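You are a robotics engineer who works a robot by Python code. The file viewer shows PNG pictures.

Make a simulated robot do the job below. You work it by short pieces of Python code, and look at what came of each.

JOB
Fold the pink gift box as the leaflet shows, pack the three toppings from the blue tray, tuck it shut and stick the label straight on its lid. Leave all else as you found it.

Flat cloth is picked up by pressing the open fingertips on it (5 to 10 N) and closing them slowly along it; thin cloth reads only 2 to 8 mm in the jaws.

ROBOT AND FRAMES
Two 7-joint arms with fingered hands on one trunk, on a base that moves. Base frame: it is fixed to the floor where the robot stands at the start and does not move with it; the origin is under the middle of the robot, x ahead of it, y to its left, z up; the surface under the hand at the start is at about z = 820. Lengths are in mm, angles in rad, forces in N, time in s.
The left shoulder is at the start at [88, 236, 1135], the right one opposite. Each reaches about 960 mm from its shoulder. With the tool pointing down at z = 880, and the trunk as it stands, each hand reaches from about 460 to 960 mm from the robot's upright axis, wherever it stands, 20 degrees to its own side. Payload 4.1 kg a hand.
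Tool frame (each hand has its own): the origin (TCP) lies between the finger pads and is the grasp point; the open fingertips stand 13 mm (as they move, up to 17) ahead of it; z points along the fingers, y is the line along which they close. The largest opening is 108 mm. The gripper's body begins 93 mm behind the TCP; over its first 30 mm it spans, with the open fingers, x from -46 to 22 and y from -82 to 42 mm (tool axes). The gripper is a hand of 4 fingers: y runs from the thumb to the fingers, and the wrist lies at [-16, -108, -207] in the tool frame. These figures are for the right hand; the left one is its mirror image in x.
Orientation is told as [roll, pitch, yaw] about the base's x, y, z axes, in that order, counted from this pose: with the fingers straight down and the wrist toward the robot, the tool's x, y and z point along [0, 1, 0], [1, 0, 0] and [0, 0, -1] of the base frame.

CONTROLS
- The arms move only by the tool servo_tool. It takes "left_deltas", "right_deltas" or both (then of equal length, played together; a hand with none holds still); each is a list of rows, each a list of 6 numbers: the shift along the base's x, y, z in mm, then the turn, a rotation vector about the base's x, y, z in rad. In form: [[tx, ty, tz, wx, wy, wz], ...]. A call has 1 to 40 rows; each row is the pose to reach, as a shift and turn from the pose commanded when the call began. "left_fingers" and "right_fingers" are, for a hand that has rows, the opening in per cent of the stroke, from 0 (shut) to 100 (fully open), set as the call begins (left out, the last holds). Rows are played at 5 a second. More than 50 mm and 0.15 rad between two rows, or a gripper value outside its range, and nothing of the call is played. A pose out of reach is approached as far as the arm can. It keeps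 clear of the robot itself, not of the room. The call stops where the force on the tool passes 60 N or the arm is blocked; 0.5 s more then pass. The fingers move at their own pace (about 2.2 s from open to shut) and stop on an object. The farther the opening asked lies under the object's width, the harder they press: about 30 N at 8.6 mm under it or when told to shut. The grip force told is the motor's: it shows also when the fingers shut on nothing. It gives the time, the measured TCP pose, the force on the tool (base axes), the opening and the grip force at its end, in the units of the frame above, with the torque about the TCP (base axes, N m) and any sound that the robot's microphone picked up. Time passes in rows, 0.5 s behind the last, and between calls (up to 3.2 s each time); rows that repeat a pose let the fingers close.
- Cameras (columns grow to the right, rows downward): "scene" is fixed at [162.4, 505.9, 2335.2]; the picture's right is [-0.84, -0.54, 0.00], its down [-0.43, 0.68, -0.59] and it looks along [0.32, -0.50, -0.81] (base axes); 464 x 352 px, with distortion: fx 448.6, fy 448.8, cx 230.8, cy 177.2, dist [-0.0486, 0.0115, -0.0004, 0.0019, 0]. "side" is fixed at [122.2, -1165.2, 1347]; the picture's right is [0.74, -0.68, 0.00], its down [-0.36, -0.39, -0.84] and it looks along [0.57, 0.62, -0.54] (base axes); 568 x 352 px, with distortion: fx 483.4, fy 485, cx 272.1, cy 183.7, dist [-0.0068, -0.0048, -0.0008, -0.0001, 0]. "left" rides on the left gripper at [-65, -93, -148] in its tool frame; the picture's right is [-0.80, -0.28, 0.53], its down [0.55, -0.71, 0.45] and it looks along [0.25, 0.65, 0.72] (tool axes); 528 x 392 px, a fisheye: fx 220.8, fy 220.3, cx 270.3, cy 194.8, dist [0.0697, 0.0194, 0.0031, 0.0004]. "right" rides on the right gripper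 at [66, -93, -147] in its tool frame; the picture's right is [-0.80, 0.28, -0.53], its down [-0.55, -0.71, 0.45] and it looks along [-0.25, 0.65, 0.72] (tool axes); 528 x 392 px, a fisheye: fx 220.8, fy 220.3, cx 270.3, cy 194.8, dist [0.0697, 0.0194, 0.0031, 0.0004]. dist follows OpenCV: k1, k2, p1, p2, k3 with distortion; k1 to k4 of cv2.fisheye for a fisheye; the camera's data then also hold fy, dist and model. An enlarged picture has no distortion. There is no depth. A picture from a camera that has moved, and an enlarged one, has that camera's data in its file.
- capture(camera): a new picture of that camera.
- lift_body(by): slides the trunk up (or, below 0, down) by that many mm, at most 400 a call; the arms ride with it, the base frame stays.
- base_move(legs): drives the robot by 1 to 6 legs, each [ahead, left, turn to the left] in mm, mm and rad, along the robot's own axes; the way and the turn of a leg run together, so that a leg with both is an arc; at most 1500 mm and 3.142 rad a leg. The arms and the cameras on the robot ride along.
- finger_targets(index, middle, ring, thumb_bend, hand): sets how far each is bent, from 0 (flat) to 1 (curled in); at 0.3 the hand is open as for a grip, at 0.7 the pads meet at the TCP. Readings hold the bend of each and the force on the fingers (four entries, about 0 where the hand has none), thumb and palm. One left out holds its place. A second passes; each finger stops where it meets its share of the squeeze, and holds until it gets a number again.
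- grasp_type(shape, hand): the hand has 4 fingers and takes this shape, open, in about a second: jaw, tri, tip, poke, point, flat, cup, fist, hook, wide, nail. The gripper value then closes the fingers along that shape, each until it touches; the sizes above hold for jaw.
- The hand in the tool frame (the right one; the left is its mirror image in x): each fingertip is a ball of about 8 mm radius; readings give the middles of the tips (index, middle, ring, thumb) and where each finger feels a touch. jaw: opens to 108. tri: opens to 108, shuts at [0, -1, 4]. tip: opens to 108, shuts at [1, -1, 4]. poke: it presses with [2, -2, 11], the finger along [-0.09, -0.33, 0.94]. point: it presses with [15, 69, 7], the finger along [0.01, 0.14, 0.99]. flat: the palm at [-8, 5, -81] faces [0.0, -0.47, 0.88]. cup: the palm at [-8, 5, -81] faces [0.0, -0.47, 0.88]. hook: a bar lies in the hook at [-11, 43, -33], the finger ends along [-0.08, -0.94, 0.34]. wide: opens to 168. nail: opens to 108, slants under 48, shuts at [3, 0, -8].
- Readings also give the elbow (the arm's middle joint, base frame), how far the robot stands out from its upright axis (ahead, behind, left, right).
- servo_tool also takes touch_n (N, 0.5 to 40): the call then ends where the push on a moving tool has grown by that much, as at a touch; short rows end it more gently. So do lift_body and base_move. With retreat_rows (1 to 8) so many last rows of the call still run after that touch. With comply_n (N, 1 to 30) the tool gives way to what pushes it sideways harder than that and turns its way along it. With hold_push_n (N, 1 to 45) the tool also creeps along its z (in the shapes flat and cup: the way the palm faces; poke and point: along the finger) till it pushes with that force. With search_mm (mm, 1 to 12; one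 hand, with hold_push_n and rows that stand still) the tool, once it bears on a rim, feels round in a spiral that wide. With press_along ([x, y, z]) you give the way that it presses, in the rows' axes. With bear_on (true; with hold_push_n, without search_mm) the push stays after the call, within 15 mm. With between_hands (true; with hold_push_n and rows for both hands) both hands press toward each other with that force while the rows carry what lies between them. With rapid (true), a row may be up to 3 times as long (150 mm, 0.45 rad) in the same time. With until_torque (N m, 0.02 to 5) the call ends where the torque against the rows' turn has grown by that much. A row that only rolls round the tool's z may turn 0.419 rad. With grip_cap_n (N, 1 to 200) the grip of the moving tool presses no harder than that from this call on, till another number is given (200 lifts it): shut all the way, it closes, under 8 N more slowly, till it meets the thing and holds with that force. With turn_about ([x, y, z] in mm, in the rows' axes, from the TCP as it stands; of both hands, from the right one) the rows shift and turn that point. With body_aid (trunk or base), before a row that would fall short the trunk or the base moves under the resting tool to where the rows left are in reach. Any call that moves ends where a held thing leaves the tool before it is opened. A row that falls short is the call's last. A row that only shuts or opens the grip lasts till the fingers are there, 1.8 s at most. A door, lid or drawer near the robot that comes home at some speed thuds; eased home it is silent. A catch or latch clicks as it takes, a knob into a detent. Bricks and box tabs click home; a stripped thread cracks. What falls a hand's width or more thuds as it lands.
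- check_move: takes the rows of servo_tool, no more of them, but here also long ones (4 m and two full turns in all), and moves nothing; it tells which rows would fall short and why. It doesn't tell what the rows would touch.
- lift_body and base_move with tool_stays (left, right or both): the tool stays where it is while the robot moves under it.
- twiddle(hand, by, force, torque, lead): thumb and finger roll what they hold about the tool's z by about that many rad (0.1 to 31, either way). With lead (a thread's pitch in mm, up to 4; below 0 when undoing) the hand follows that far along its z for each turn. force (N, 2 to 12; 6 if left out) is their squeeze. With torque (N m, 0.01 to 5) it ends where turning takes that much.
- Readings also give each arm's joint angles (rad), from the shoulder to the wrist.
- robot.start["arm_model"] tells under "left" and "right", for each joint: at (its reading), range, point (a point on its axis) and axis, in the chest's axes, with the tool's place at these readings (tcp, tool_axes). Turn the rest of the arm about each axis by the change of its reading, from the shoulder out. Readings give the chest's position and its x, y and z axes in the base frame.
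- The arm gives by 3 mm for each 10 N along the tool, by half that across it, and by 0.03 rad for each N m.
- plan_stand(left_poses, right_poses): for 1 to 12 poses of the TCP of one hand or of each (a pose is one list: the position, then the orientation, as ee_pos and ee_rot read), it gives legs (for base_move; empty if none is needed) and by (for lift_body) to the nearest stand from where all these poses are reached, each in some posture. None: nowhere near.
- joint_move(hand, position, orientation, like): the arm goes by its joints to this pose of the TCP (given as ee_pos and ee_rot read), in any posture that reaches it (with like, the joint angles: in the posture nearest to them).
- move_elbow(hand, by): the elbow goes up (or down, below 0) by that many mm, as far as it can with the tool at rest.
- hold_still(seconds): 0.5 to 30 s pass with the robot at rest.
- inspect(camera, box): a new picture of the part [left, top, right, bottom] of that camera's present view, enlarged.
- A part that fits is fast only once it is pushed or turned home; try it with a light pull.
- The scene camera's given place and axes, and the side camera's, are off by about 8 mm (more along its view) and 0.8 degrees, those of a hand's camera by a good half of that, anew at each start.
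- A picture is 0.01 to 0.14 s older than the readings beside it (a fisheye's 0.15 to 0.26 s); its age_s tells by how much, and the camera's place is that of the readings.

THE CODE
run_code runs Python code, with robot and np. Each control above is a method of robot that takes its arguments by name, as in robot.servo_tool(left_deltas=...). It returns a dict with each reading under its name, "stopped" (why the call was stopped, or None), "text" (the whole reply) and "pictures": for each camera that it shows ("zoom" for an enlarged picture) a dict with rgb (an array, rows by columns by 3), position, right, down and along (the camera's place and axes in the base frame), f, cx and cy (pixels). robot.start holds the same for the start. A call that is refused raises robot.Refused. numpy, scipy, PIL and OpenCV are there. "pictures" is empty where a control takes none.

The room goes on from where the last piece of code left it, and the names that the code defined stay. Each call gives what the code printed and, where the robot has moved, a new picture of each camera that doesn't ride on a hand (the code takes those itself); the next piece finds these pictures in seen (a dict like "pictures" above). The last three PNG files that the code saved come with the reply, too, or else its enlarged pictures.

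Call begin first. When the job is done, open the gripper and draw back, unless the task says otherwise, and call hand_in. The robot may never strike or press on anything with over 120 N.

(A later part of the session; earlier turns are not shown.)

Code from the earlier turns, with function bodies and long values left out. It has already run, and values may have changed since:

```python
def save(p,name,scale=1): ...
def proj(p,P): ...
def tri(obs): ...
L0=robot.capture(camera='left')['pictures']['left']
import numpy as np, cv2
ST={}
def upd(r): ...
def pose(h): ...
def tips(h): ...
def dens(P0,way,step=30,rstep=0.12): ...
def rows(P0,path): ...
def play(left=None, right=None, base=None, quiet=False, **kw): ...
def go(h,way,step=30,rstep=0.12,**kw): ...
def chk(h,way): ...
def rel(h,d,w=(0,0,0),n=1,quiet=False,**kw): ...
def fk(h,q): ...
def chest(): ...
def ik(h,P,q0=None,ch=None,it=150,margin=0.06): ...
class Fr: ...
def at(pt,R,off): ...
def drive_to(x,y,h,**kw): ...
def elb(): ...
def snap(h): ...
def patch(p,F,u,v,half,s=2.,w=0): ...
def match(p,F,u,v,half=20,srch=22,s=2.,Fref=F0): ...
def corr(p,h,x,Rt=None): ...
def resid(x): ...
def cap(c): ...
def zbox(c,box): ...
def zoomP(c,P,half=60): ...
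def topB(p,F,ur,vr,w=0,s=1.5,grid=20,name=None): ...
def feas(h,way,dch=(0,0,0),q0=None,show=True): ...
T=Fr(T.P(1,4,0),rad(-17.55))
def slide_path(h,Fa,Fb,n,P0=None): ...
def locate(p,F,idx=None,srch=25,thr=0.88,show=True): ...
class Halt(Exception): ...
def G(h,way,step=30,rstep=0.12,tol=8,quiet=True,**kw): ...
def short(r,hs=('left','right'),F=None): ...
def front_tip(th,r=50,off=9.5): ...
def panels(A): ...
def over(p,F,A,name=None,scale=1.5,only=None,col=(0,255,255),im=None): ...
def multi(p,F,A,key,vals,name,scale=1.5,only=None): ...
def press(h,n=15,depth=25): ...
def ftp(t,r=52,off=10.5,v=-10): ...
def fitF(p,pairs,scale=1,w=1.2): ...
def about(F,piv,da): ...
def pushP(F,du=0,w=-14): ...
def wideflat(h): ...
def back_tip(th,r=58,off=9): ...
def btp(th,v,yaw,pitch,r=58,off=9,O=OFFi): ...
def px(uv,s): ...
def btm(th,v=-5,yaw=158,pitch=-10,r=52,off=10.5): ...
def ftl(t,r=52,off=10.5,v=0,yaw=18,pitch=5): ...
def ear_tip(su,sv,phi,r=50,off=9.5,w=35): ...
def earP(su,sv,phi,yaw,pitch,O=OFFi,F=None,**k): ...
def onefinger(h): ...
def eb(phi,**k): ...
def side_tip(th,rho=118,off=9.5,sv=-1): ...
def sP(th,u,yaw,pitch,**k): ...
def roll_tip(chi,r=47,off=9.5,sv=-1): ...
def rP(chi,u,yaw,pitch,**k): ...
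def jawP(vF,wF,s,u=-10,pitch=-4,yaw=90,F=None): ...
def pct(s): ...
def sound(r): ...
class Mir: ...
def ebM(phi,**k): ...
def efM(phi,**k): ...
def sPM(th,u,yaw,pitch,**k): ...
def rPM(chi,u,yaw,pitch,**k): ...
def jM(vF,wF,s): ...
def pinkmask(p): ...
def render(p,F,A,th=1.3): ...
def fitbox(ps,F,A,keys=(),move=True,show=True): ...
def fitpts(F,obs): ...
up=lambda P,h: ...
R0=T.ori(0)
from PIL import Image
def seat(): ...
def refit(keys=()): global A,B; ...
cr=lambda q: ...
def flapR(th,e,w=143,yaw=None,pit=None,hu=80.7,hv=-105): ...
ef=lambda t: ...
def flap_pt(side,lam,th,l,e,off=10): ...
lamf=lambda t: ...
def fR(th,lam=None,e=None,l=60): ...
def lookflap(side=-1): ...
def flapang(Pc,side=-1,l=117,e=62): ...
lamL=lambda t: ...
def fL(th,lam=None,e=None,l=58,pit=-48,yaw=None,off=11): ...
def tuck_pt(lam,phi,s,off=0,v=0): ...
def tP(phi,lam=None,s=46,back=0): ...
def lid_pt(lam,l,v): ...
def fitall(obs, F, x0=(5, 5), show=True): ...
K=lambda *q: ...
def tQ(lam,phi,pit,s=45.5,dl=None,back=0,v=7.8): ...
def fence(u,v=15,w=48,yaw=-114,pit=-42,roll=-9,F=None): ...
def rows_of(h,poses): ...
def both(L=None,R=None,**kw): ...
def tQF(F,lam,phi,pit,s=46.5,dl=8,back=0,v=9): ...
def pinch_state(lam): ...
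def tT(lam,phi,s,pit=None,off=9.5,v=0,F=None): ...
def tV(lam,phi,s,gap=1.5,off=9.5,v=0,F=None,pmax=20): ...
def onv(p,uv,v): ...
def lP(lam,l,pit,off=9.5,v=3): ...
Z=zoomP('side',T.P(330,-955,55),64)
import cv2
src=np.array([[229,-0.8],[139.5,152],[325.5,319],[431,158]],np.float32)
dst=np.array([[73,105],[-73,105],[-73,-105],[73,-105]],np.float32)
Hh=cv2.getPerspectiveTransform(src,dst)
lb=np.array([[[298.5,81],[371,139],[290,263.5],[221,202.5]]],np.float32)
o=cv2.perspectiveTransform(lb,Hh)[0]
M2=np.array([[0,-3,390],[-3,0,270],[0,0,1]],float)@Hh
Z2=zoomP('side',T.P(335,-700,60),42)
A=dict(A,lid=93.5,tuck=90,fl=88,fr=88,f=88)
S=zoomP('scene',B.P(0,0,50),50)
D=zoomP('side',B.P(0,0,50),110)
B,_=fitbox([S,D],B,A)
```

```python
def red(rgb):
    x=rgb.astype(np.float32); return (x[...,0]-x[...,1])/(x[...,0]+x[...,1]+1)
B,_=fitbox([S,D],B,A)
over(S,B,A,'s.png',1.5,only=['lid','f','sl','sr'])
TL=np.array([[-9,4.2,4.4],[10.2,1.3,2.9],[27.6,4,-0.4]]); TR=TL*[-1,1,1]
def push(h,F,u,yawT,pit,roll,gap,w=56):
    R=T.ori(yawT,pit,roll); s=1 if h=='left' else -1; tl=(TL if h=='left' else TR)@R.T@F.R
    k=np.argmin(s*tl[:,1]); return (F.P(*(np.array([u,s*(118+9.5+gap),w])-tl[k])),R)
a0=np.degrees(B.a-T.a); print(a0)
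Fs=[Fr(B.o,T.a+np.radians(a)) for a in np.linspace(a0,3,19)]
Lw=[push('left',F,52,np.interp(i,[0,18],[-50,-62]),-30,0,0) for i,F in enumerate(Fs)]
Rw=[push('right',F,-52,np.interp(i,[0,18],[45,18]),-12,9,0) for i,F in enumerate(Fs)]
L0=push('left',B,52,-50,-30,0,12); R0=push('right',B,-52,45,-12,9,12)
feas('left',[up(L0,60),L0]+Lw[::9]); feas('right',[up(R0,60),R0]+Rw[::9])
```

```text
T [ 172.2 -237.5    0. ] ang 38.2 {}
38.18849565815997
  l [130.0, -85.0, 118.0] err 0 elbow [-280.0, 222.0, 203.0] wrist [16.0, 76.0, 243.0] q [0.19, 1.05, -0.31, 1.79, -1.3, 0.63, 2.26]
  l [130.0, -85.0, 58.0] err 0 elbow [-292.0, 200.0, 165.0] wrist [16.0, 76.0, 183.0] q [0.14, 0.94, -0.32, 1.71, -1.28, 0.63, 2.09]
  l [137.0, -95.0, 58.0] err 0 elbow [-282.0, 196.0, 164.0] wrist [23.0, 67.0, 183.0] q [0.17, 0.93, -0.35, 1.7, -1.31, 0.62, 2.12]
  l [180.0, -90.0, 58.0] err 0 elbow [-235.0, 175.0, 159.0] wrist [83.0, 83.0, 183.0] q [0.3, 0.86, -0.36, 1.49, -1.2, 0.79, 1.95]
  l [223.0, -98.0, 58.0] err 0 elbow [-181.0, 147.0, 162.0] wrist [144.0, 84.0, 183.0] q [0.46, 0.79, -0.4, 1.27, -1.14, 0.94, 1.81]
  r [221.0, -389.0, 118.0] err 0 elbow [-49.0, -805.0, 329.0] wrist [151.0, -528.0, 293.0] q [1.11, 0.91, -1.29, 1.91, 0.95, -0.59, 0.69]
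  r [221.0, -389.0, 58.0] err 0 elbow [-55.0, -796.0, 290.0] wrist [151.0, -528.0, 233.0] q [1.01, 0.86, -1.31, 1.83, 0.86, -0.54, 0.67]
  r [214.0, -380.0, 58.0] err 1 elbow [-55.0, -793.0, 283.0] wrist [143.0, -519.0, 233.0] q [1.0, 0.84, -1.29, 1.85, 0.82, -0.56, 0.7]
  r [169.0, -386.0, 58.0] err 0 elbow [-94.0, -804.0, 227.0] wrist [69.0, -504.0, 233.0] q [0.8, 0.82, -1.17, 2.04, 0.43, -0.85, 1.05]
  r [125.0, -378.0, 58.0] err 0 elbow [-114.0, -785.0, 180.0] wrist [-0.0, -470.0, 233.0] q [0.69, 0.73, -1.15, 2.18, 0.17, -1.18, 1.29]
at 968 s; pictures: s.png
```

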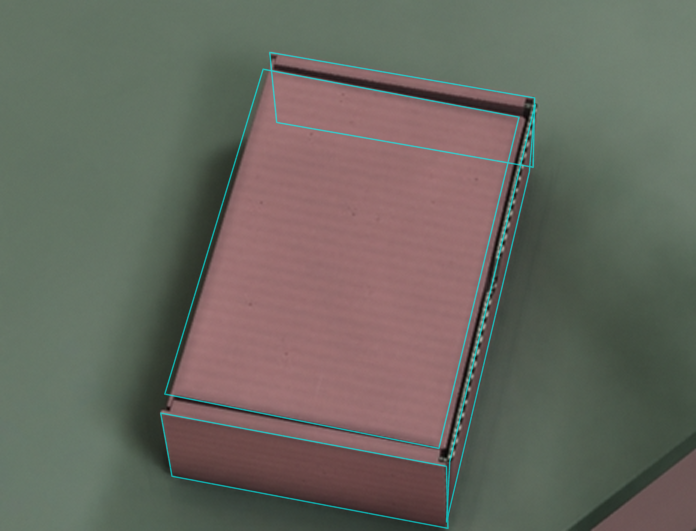

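```python
A['b']=90; A['lid']=91.5
r=robot.lift_body(by=90); upd(r)
G('left',[up(L0,70)],step=25,rstep=0.06)
G('right',[up(R0,70)],step=25,rstep=0.08,right_fingers=0,grip_cap_n=12)
G('left',[L0],step=12,touch_n=3); G('right',[R0],step=12,touch_n=3)
r=both([Lw[0]]*2+Lw,[Rw[0]]*2+Rw,touch_n=8)
print([Fs[-1].inv(t).round(0) for t in tips('left')],[Fs[-1].inv(t).round(0) for t in tips('right')])
S=zoomP('scene',B.P(0,0,50),55); over(S,Fs[-1],A,'s.png',1.5,only=['lid','f','sl','sr'])
```

```text
t=987.2 stop=None
 l p=[791.4, -75.6, 879.4] rpy=[0.1, -29.9, -79.6] F=[0.2, 1.8, -0.1] M=[-0.01, -0.01, -0.02] w=0.2 ff=[0.0, 0.0, 0.0, 0.1, 0.0, 0.0]
 r p=[614.7, -312.7, 878.2] rpy=[9.1, -11.9, 0.3] F=[0.2, -1.3, 0.6] M=[0.02, 0.01, -0.01] w=0.0 ff=[1.4, 0.1, 0.0, 0.1, 0.0, 0.1]
  right_touch: [[17.8, 13.5, -8.7], None, None, None]
  left joints allow a turn about the tool's z of: [6.283, -0.698]
  right joints allow a turn about the tool's z of: [1.571, -5.934]
  stops so far: 1
[array([ 54., 126.,  57.]), array([ 70., 139.,  57.]), array([ 86., 145.,  62.]), array([ 57., 137.,  56.])] [array([ -51., -128.,   57.]), array([ -48., -146.,   53.]), array([ -41., -162.,   55.]), array([ -57., -137.,   55.])]
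at 987 s; pictures: scene, side, s.png
```

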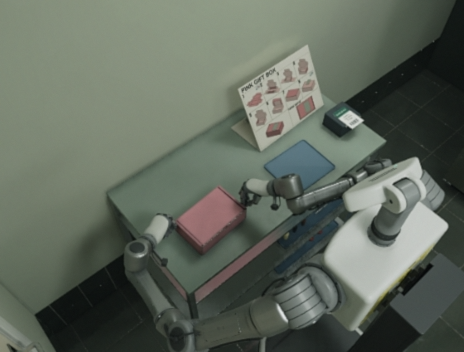

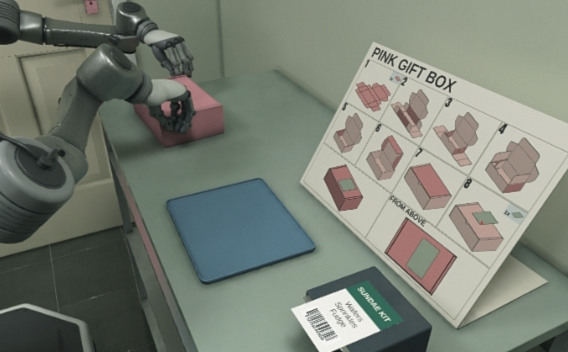

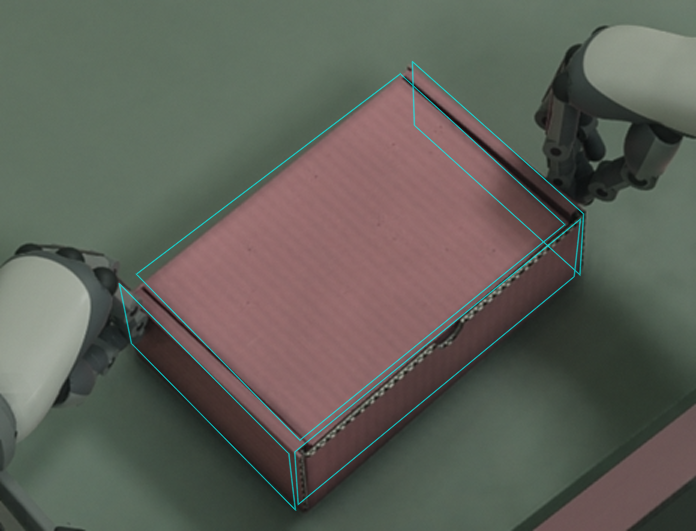

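```python
Ff_=Fs[-1]
for h,s in (('left',1),('right',-1)):
    p_,R_=pose(h); G(h,[(p_+Ff_.R@np.array([0,15*s,2]),R_),(p_+Ff_.R@np.array([0,40*s,100]),R_)],step=20)
G('right',[(T.P(90,-620,190),T.ori(5,-30))],step=30,rstep=0.06,right_fingers=28)
S=zoomP('scene',Ff_.P(0,0,50),52); D=zoomP('side',Ff_.P(0,0,50),110)
B,_=fitbox([S,D],Ff_,A); over(S,B,A,'s.png',1.5,only=['lid','f','sl','sr']); over(D,B,A,'d.png',1.5,only=['lid','f','sl','sr'])
MID=np.array([0,0,3.5])
def LP(u,w,pit=-70,v=-1008,yaw=0): return at(T.P(u,v,w),T.ori(yaw,pit),MID)
way=[(T.P(60,-900,160),T.ori(0,-55)),LP(60,110),LP(80,75.3),LP(121.5,75.3),LP(110,130),at(B.P(-47,-20,125),B.ori(0,-70),MID),at(B.P(-47,-20,100),B.ori(0,-60),MID)]
feas('right',way); chk('right',way)
print(ST['right_joint angles'])
```

```text
T [ 169.5 -237.3    0. ] ang 3.9 {}
  r [60.0, -900.0, 160.0] err 0 elbow [-458.0, -753.0, 148.0] wrist [-172.0, -916.0, 190.0] q [-0.3, 0.44, 0.46, 1.66, -1.0, 0.46, 1.53]
  r [57.0, -1008.0, 111.0] err 0 elbow [-359.0, -751.0, 135.0] wrist [-175.0, -1024.0, 80.0] q [-0.04, 0.4, 0.71, 1.07, -0.68, 0.99, 1.05]
  r [77.0, -1008.0, 76.0] err 0 elbow [-328.0, -754.0, 139.0] wrist [-155.0, -1024.0, 46.0] q [0.04, 0.42, 0.7, 0.89, -0.66, 1.06, 0.94]
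  r [118.0, -1008.0, 76.0] err 1 elbow [-292.0, -761.0, 148.0] wrist [-113.0, -1024.0, 46.0] q [0.13, 0.44, 0.68, 0.79, -0.66, 1.05, 0.9]
  r [107.0, -1008.0, 131.0] err 0 elbow [-324.0, -759.0, 142.0] wrist [-125.0, -1024.0, 100.0] q [0.05, 0.43, 0.68, 1.04, -0.71, 0.93, 1.06]
  r [121.0, -261.0, 126.0] err 0 elbow [-418.0, -436.0, 127.0] wrist [-109.0, -292.0, 95.0] q [-0.24, -0.34, -0.65, 1.75, 0.81, 0.41, -1.31]
  r [121.0, -261.0, 102.0] err 1 elbow [-423.0, -436.0, 128.0] wrist [-111.0, -293.0, 112.0] q [-0.26, -0.34, -0.56, 1.86, 1.49, 0.28, -1.95]
right check: right hand would fall short: row 6 (row 6: the arm would meet the robot's body; short by 173.0 mm and 0.017 rad; another posture of the arm reaches the last pose; with body_aid the robot looks for a place from which the rows are in reach)
right fingertips at the last pose, as now bent (base frame): [[661.0, -193.0, 938.0], [656.0, -210.0, 938.0], [648.0, -228.0, 941.0], [635.0, -197.0, 899.0]]
[0.105, 1.145, -0.754, 2.381, -0.326, -0.99, 1.405]
at 994 s; pictures: scene, side, s.png, d.png
```

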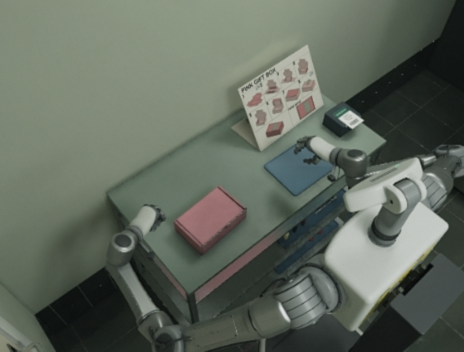

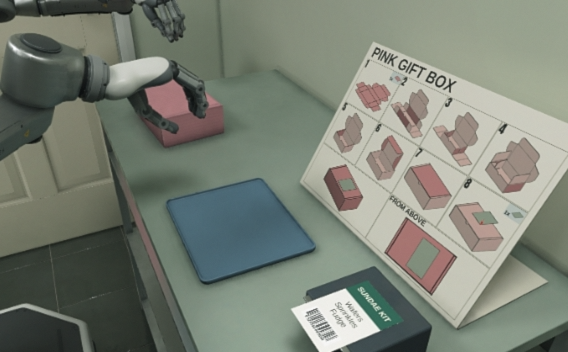

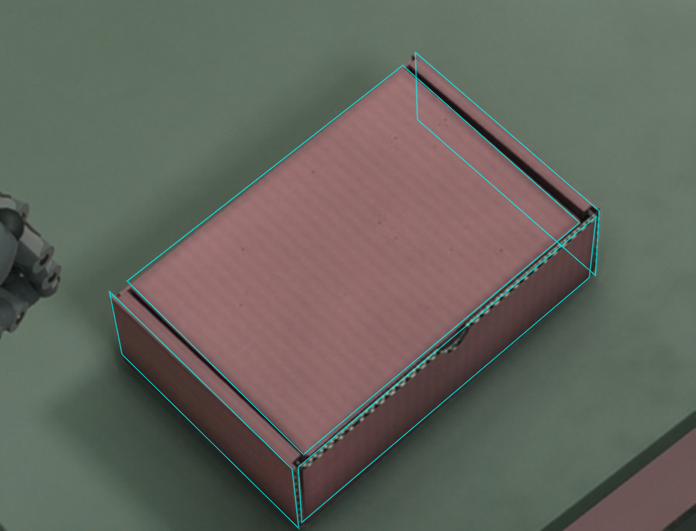

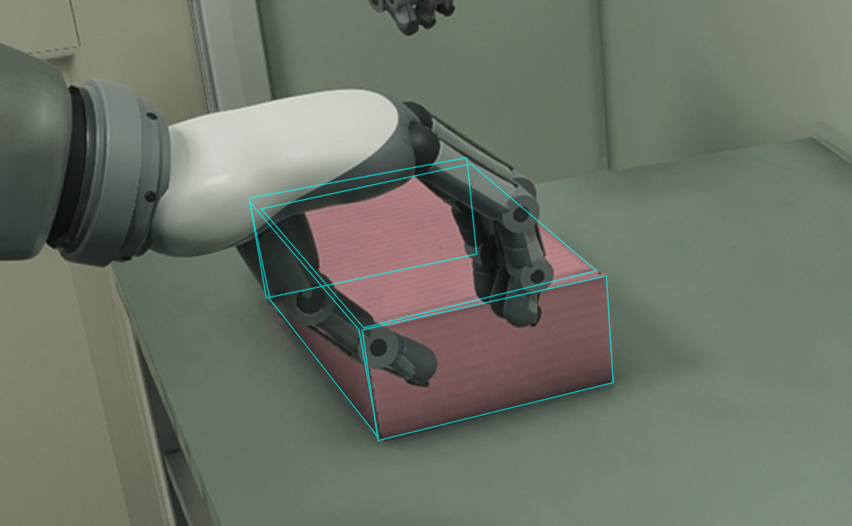

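```python
G('right',[(T.P(60,-850,170),T.ori(0,-50)),LP(55,115)],step=25,rstep=0.05)
G('right',[LP(78,75.3)],step=12,touch_n=3,quiet=False)
print(ST['right_joint angles'],T.inv(np.array(ST['right_elbow'])),[T.inv(t).round(1) for t in tips('right')])
p=cap('right'); im=p['rgb'].copy()
LQ=np.array([[109,-972.3,73.8],[109,-1048.2,73.8],[222.7,-1048.2,73.8],[222.7,-972.3,73.8]])
def drawpoly(p,P,name,scale=2,col=(0,255,255),im=None):
    if im is None: im=cv2.resize(p['rgb'],None,fx=scale,fy=scale,interpolation=cv2.INTER_CUBIC)
    Q=np.concatenate([np.linspace(P[i],P[(i+1)%len(P)],12) for i in range(len(P))]); uv=(np.array(proj(p,Q)).reshape(-1,2)+0.5)*scale-0.5
    cv2.polylines(im,[np.round(uv*8).astype(np.int32)],True,col,1,cv2.LINE_AA,3)
    if name: Image.fromarray(im).save(name)
    return im
drawpoly(p,np.array([T.P(*q) for q in LQ]),'r.png')
D=zoomP('side',T.P(110,-1010,70),90); save(D,'d.png',1.5)
```

```text
t=1001.1 stop=None
 l p=[800.2, -40.0, 978.7] rpy=[0.1, -29.7, -79.6] F=[-0.7, 0.4, 0.1] M=[0.03, 0.03, 0.0] w=0.2 ff=[0.1, 0.1, 0.1, 0.1, 0.1, 0.0]
 r p=[374.4, -897.7, 895.3] rpy=[0.6, -70.0, -18.0] F=[-0.4, -0.3, -0.5] M=[0.02, -0.02, -0.01] w=29.4 ff=[0.1, 0.0, 0.0, 0.0, 0.0, 0.0]
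  right joints allow a turn about the tool's z of: [4.014, -4.189]
  stops so far: 1
[0.007, 0.428, 0.648, 0.916, -0.592, 1.04, 0.922] [-338.5734251 -758.524286   140.7      ] [array([  85.7, -998.9,   95.3]), array([   86.2, -1016.2,    95.6]), array([   82.7, -1035.6,    96.8]), array([   70.1, -1008.8,    52.2])]
at 1001 s; pictures: scene, side, r.png, d.png
```

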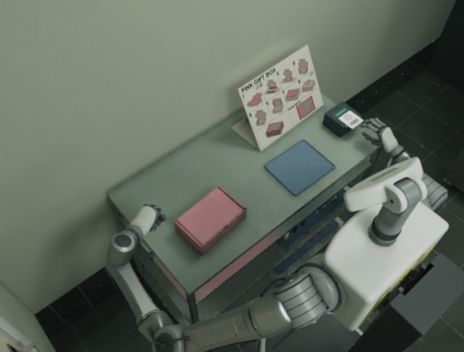

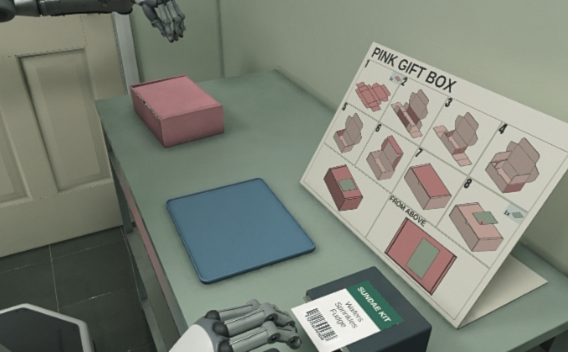

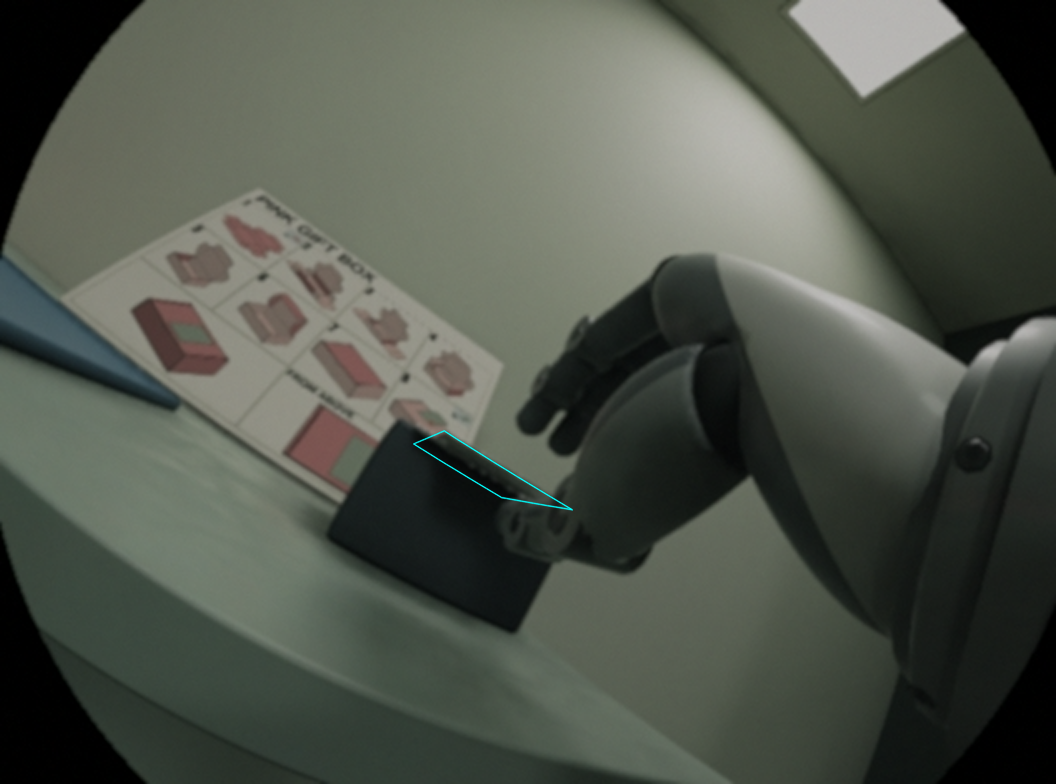

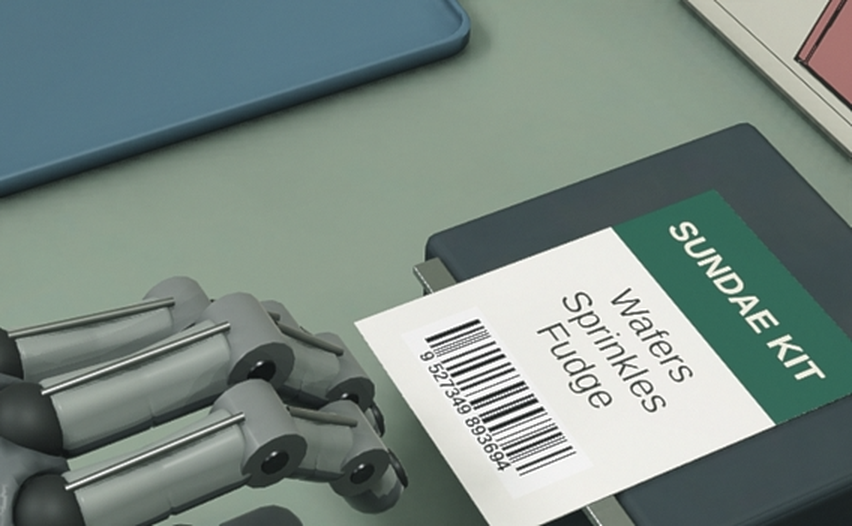

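```python
G('right',[LP(121,75.8)],step=6,touch_n=2,quiet=False)
print([T.inv(t).round(1) for t in tips('right')])
D=zoomP('side',T.P(130,-1010,70),70); save(D,'d0.png',1.5)
r=rel('right',(0,0,0),n=10,right_fingers=0,grip_cap_n=7)
print([T.inv(t).round(1) for t in tips('right')])
D=zoomP('side',T.P(150,-1010,70),80); save(D,'d.png',1.5)
p=zoomP('right',T.P(125,-1005,74),60); save(p,'r.png',1.5)
```

```text
t=1003.4 stop=None
 l p=[800.3, -40.1, 978.7] rpy=[0.1, -29.7, -79.6] F=[-0.5, 0.0, -0.3] M=[-0.02, 0.02, -0.01] w=0.2 ff=[0.0, 0.0, 0.0, 0.1, 0.1, 0.0]
 r p=[415.9, -911.6, 896.7] rpy=[0.6, -70.0, -18.0] F=[0.6, 0.1, 0.0] M=[-0.03, -0.02, -0.02] w=29.4 ff=[0.1, 0.1, 0.0, 0.1, 0.1, 0.0]
  right joints allow a turn about the tool's z of: [4.363, -4.014]
  stops so far: 1
[array([ 129.4, -999.6,   96.7]), array([  129.9, -1016.9,    97. ]), array([  126.5, -1036.3,    98.2]), array([  113.9, -1009.5,    53.6])]
t=1006.9 stop=None
 l p=[800.2, -39.7, 978.6] rpy=[0.1, -29.7, -79.6] F=[0.2, 0.3, -0.5] M=[-0.01, -0.02, 0.02] w=0.2 ff=[0.0, 0.1, 0.0, 0.1, 0.1, 0.1]
 r p=[416.6, -911.4, 897.3] rpy=[0.2, -70.0, -17.5] F=[-0.6, -0.5, 2.7] M=[-0.07, -0.03, -0.03] w=0.1 ff=[4.2, 1.7, 2.3, 0.0, 5.5, 0.0]
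  left_mean force: [-0.1, -0.01, 0.06]
  right_mean force: [0.46, -0.47, 1.69]
  right_touch: [[9.0, 1.1, 6.1], [-9.4, 1.0, 5.5], [-27.6, -0.7, 3.4], [1.0, -2.4, -0.8]]
  right joints allow a turn about the tool's z of: [4.363, -4.014]
  stops so far: 1
[array([ 123.8, -999.9,   82.2]), array([  124.6, -1018.3,    82.4]), array([  122.3, -1037. ,    81.2]), array([  118.8, -1006.8,    68.6])]
at 1007 s; pictures: scene, side, d0.png, d.png, r.png
```

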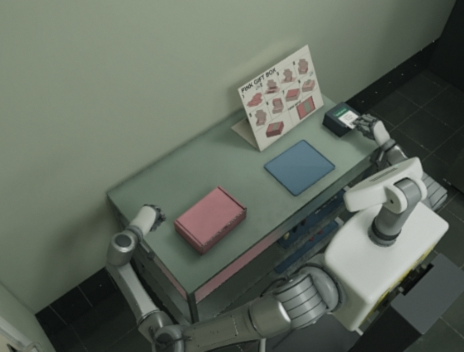

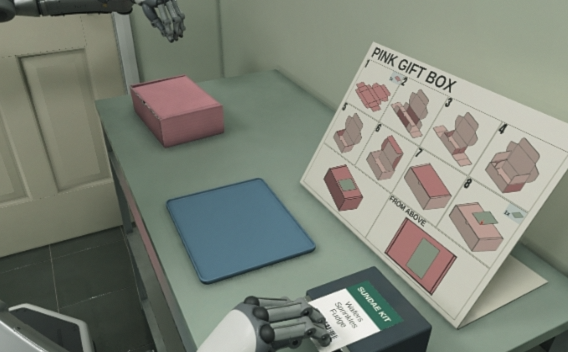

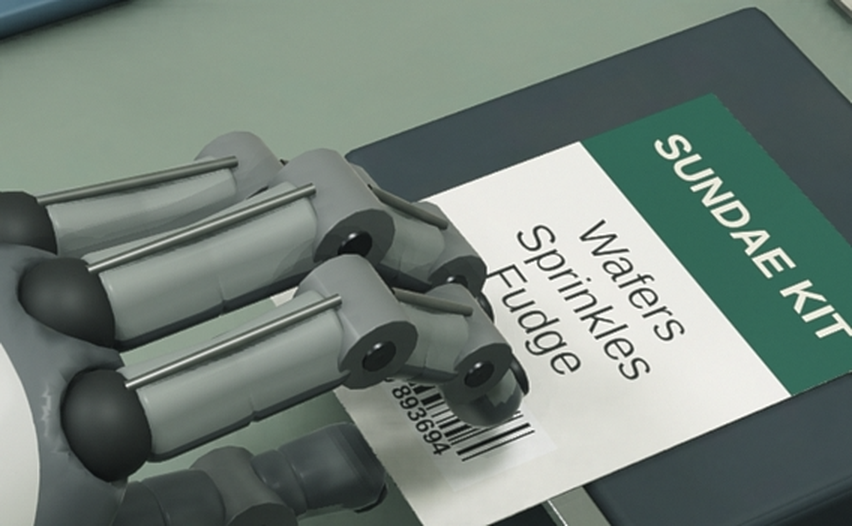

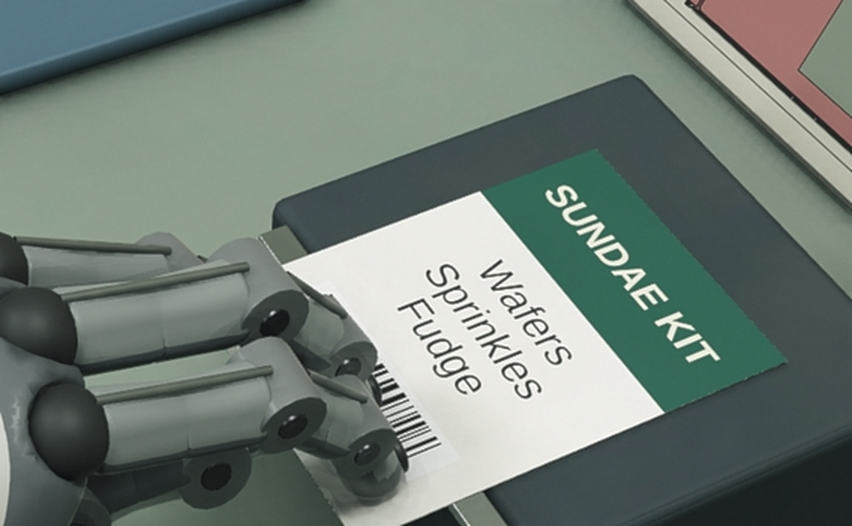

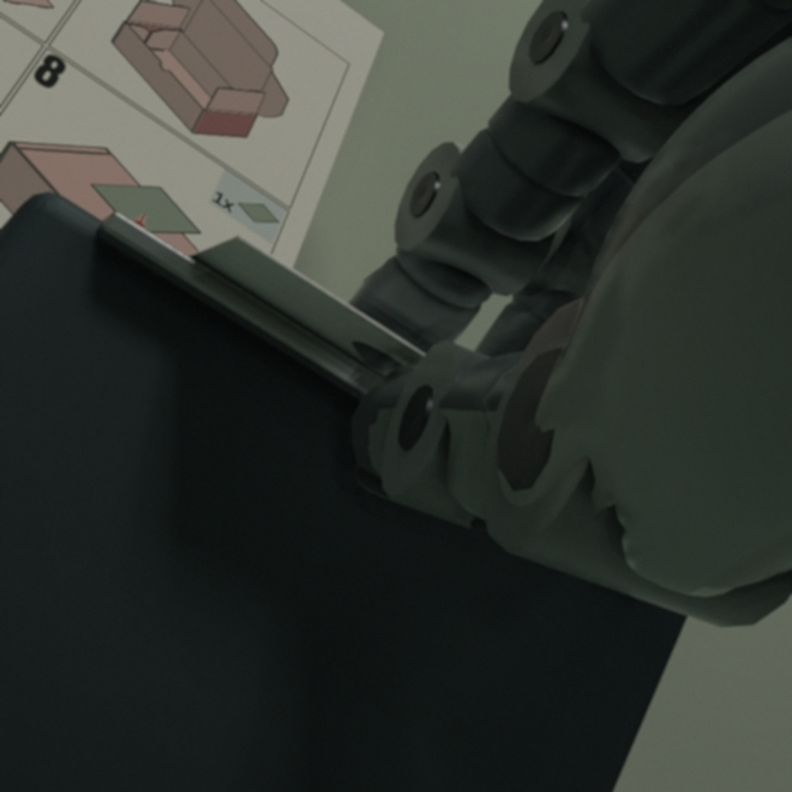

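```python
r=rel('right',(0,0,12),n=8,touch_n=7); sound(r)
D=zoomP('side',T.P(160,-1010,78),80); save(D,'d.png',1.5)
S=zoomP('scene',T.P(160,-1010,75),28); save(S,'s.png',1.5)
p=zoomP('right',T.P(135,-1005,82),60); save(p,'r.png',1.5)
```

```text
t=1009.0 stop=None
 l p=[800.2, -40.0, 978.7] rpy=[0.1, -29.7, -79.6] F=[0.4, 0.2, 0.1] M=[-0.02, -0.02, 0.0] w=0.2 ff=[0.0, 0.0, 0.1, 0.0, 0.1, 0.0]
 r p=[417.0, -911.3, 908.0] rpy=[0.5, -69.8, -17.9] F=[-0.5, 0.6, -0.5] M=[-0.02, -0.02, -0.03] w=0.1 ff=[3.7, 0.9, 1.0, 0.1, 5.3, 0.1]
  right_touch: [[9.0, -0.1, 5.5], [-10.0, -0.7, 5.7], [-27.9, -1.8, 2.6], [1.0, -1.9, 1.1]]
  right joints allow a turn about the tool's z of: [4.189, -4.014]
  stops so far: 1
at 1009 s; pictures: scene, side, d.png, s.png, r.png
```

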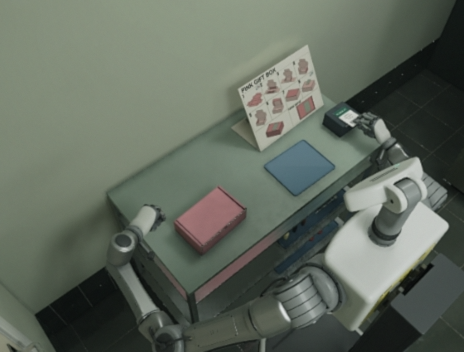

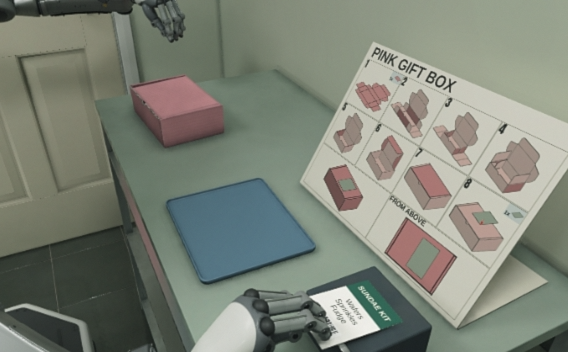

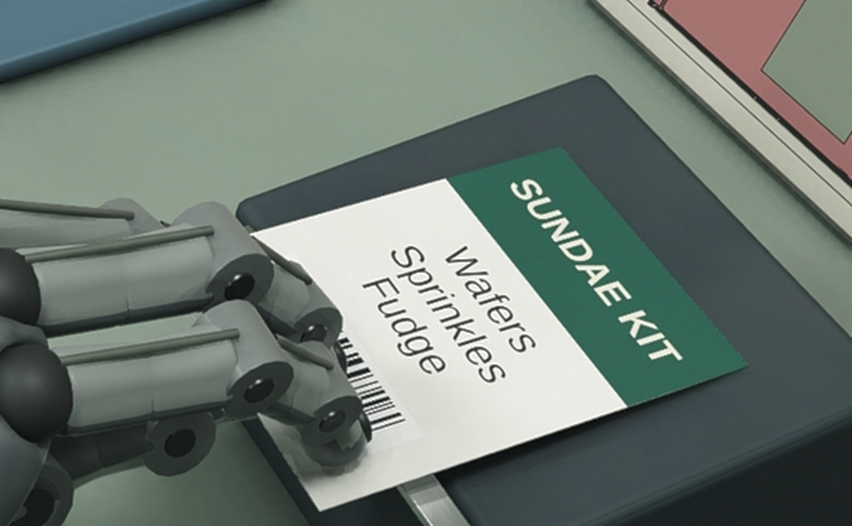

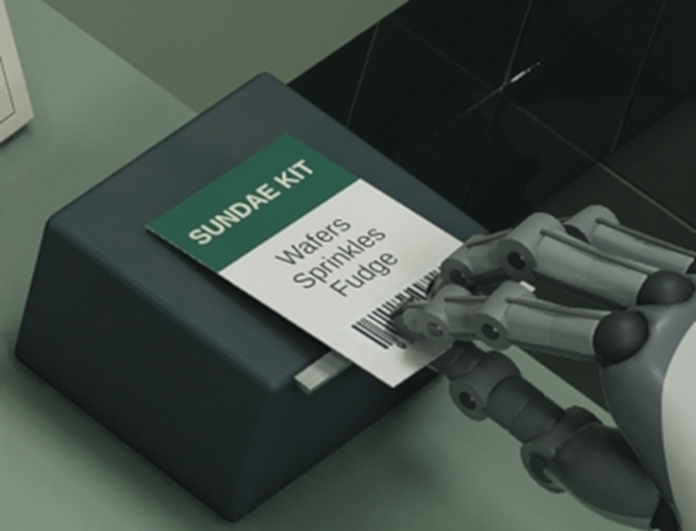

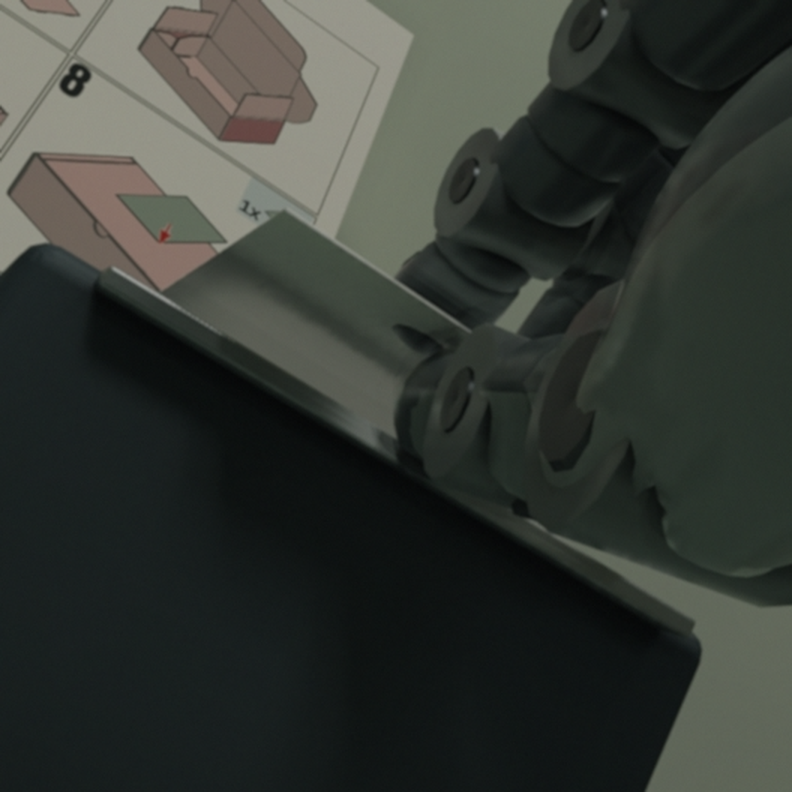

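```python
p_,R_=pose('right')
G('right',[(p_+T.R@np.array([0,0,25]),R_),(p_+T.R@np.array([-4,0,55]),R_)],step=4,touch_n=5,quiet=False)
D=zoomP('side',T.P(165,-1010,120),90); save(D,'d.png',2)
S=zoomP('scene',T.P(160,-1010,120),28); save(S,'s.png',2)
p=cap('right'); save(p,'r.png',2)
```

```text
t=1012.5 stop=None
 l p=[800.1, -40.0, 978.7] rpy=[0.1, -29.7, -79.6] F=[-0.9, 0.3, 0.6] M=[0.01, 0.02, -0.04] w=0.2 ff=[0.1, 0.0, 0.0, 0.0, 0.0, 0.1]
 r p=[412.1, -909.9, 964.0] rpy=[0.5, -69.8, -17.9] F=[0.2, 0.3, -0.6] M=[-0.05, -0.04, 0.01] w=0.1 ff=[3.8, 0.6, 1.0, 0.0, 5.3, 0.1]
  right_touch: [[10.2, 0.2, 4.2], [-8.8, -1.1, 2.7], [-28.2, -2.0, 0.3], [1.5, -1.0, 3.1]]
  right joints allow a turn about the tool's z of: [3.84, -4.189]
  stops so far: 1
at 1012 s; pictures: scene, side, d.png, s.png, r.png
```

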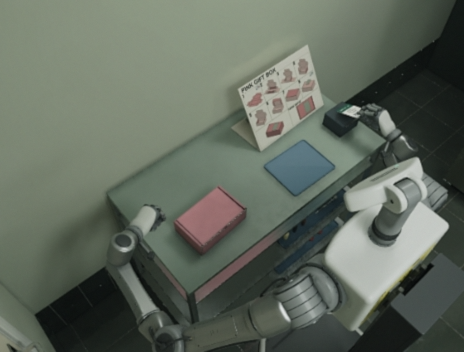

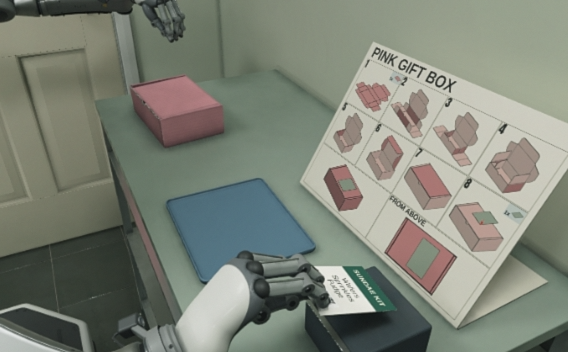

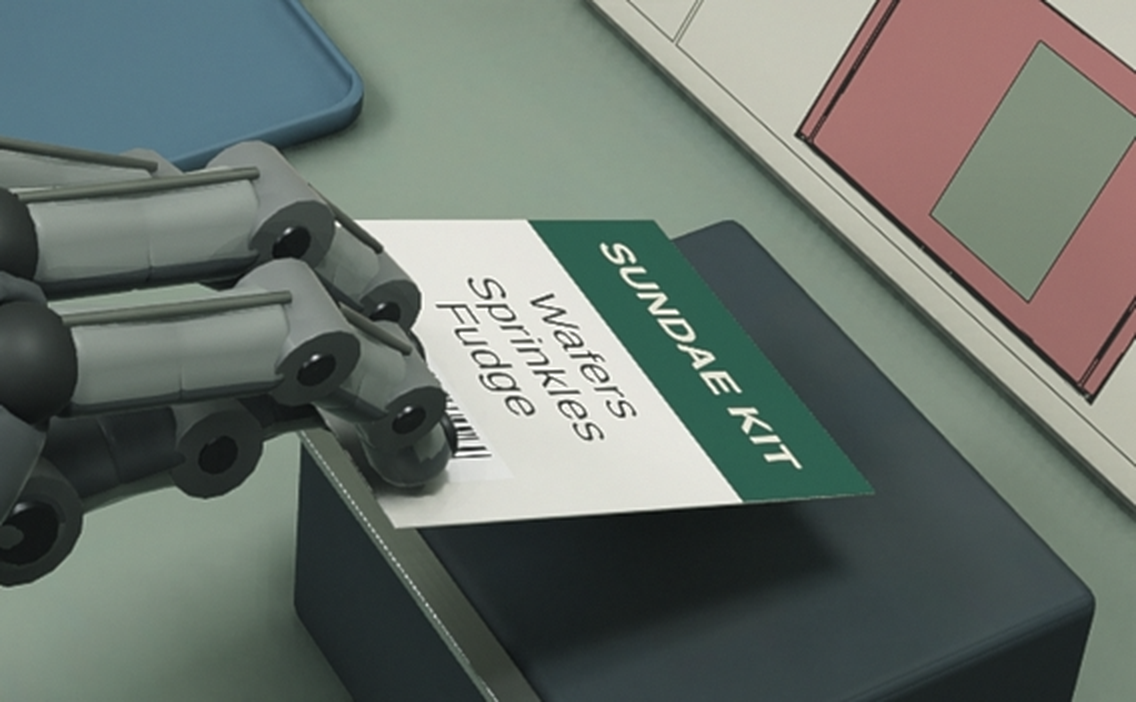

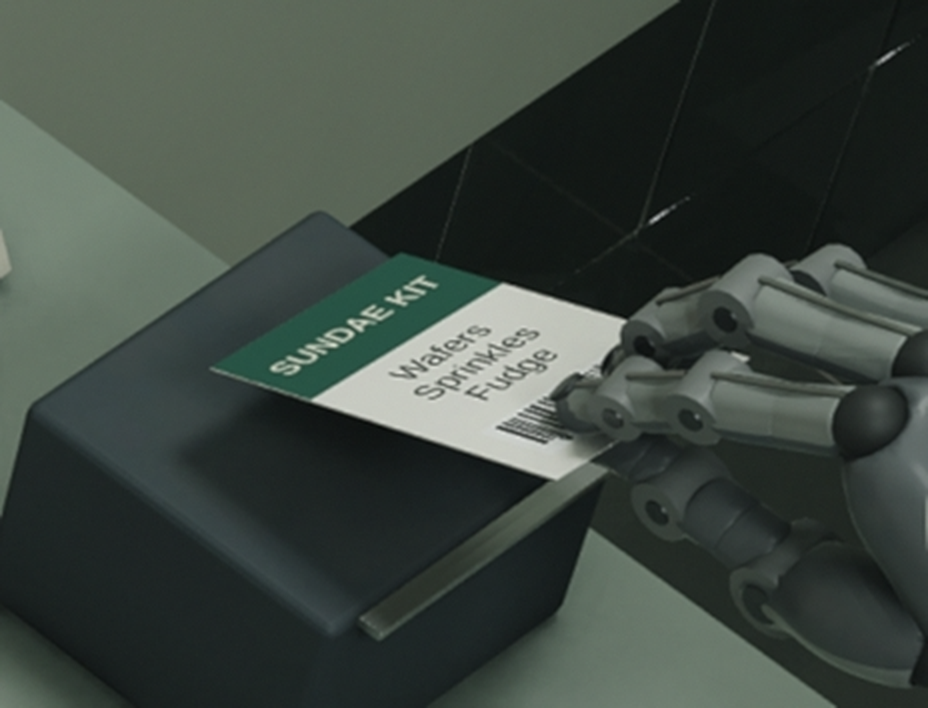

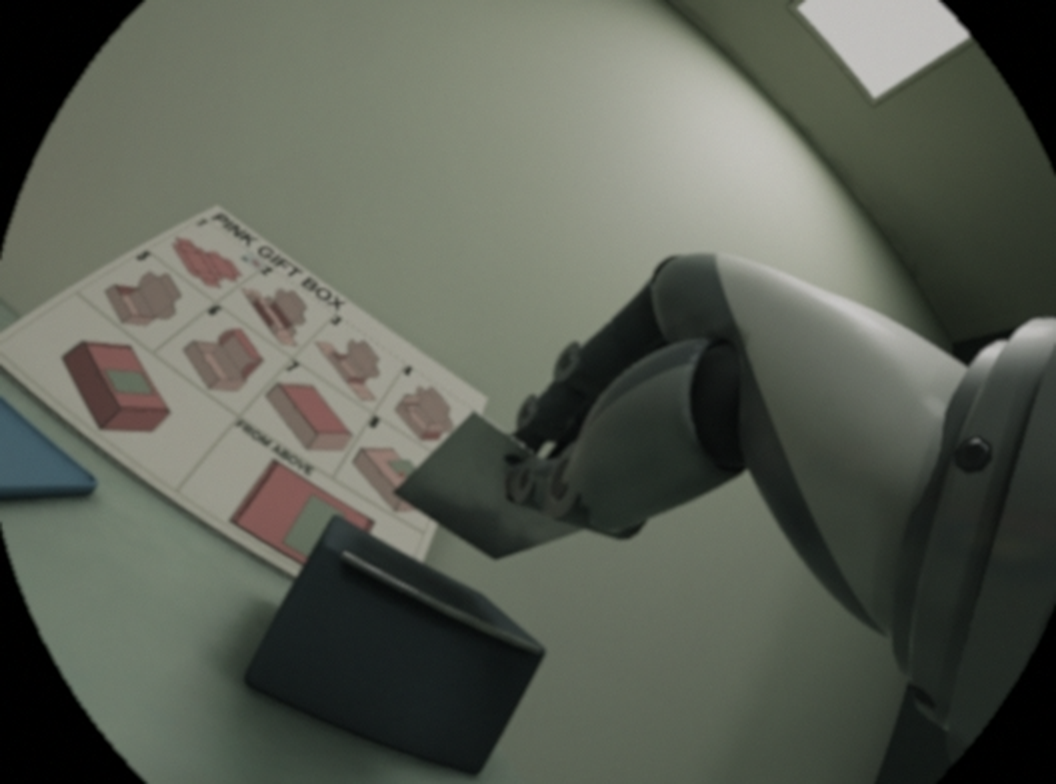

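```python
obsL=[((209,371),(653,219)),((405,253),(875,493))]
for a_,b_ in obsL:
    X,res=tri([(S,px(a_,2)),(D,px(b_,2))]); p_,R_=pose('right'); print(T.inv(X).round(1),(R_.T@(X-p_)).round(1),np.round(res,1))
p0=cap('right')
G('right',[LP(95,175,v=-1000),LP(105,175,v=-640)],step=14,rstep=0.04,quiet=False)
p1=cap('right')
cr=lambda q:q['rgb'][180:300,180:320]
Image.fromarray(np.hstack([cr(p0),cr(p1)])).resize((1120,480),Image.BICUBIC).save('r.png')
print(ST['right_joint angles'])
dch=T.R@np.array([-60,140,0])
feas('right',[pose('right'),at(B.P(-47,-20,150),B.ori(0,-70),MID),at(B.P(-47,-20,110),B.ori(0,-70),MID),at(B.P(-47,-20,95),B.ori(0,-58),MID)],dch=dch)
feas('left',[pose('left'),(B.P(50,-20,130),B.ori(-60,-15)),(B.P(50,-20,84),B.ori(-60,-15))],dch=dch)
```

```text
[ 211.  -971.4  102.9] [ 36.3  -5.2 105.1] [0.3 0.3]
[  208.6 -1048.     99. ] [-40.3  -9.5 104.1] [0.1 0.1]
t=1019.5 stop=None
 l p=[799.7, -37.5, 977.9] rpy=[0.1, -29.7, -79.6] F=[0.0, 0.1, 0.1] M=[0.0, 0.01, 0.0] w=0.2 ff=[0.0, 0.0, 0.0, 0.1, 0.0, 0.1]
 r p=[513.3, -555.9, 996.6] rpy=[-0.6, -70.1, -17.1] F=[-0.1, 0.6, -0.2] M=[0.01, -0.03, 0.04] w=0.1 ff=[3.5, 0.6, 0.8, 0.0, 4.9, 0.0]
  right_touch: [[8.6, -0.5, 4.1], [-9.2, -1.4, 3.0], [-26.8, -2.9, 0.2], [0.7, -1.1, 3.3]]
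  right joints allow a turn about the tool's z of: [0.0, -1.745]
  stops so far: 1
[-0.291, -0.068, 0.051, 1.951, -0.67, 0.251, 0.658]
  r [104.0, -640.0, 177.0] err 0 elbow [-433.0, -523.0, 112.0] wrist [-128.0, -656.0, 146.0] q [-0.2, 0.23, 0.24, 1.76, -0.49, 0.34, 0.8]
  r [121.0, -261.0, 151.0] err 1 elbow [-447.0, -289.0, 128.0] wrist [-109.0, -293.0, 120.0] q [-0.29, -0.34, -0.35, 1.88, -0.03, 0.18, -0.38]
  r [121.0, -261.0, 111.0] err 0 elbow [-444.0, -301.0, 123.0] wrist [-109.0, -292.0, 80.0] q [-0.27, -0.31, -0.34, 1.76, 0.01, 0.29, -0.38]
  r [121.0, -261.0, 97.0] err 23 elbow [-447.0, -289.0, 128.0] wrist [-111.0, -299.0, 111.0] q [-0.29, -0.34, -0.33, 1.84, -0.12, 0.02, -0.28]
  l [221.0, -59.0, 158.0] err 0 elbow [-157.0, 259.0, 243.0] wrist [142.0, 122.0, 284.0] q [0.56, 0.68, -0.5, 1.35, -1.34, 0.8, 2.04]
  l [221.0, -254.0, 130.0] err 0 elbow [-54.0, 152.0, 292.0] wrist [146.0, -114.0, 302.0] q [0.91, 0.47, -0.87, 1.3, -1.97, 0.73, 2.89]
  l [221.0, -254.0, 84.0] err 1 elbow [-65.0, 143.0, 270.0] wrist [146.0, -114.0, 256.0] q [0.86, 0.43, -0.89, 1.22, -1.94, 0.65, 2.79]
at 1020 s; pictures: scene, side, r.png
```

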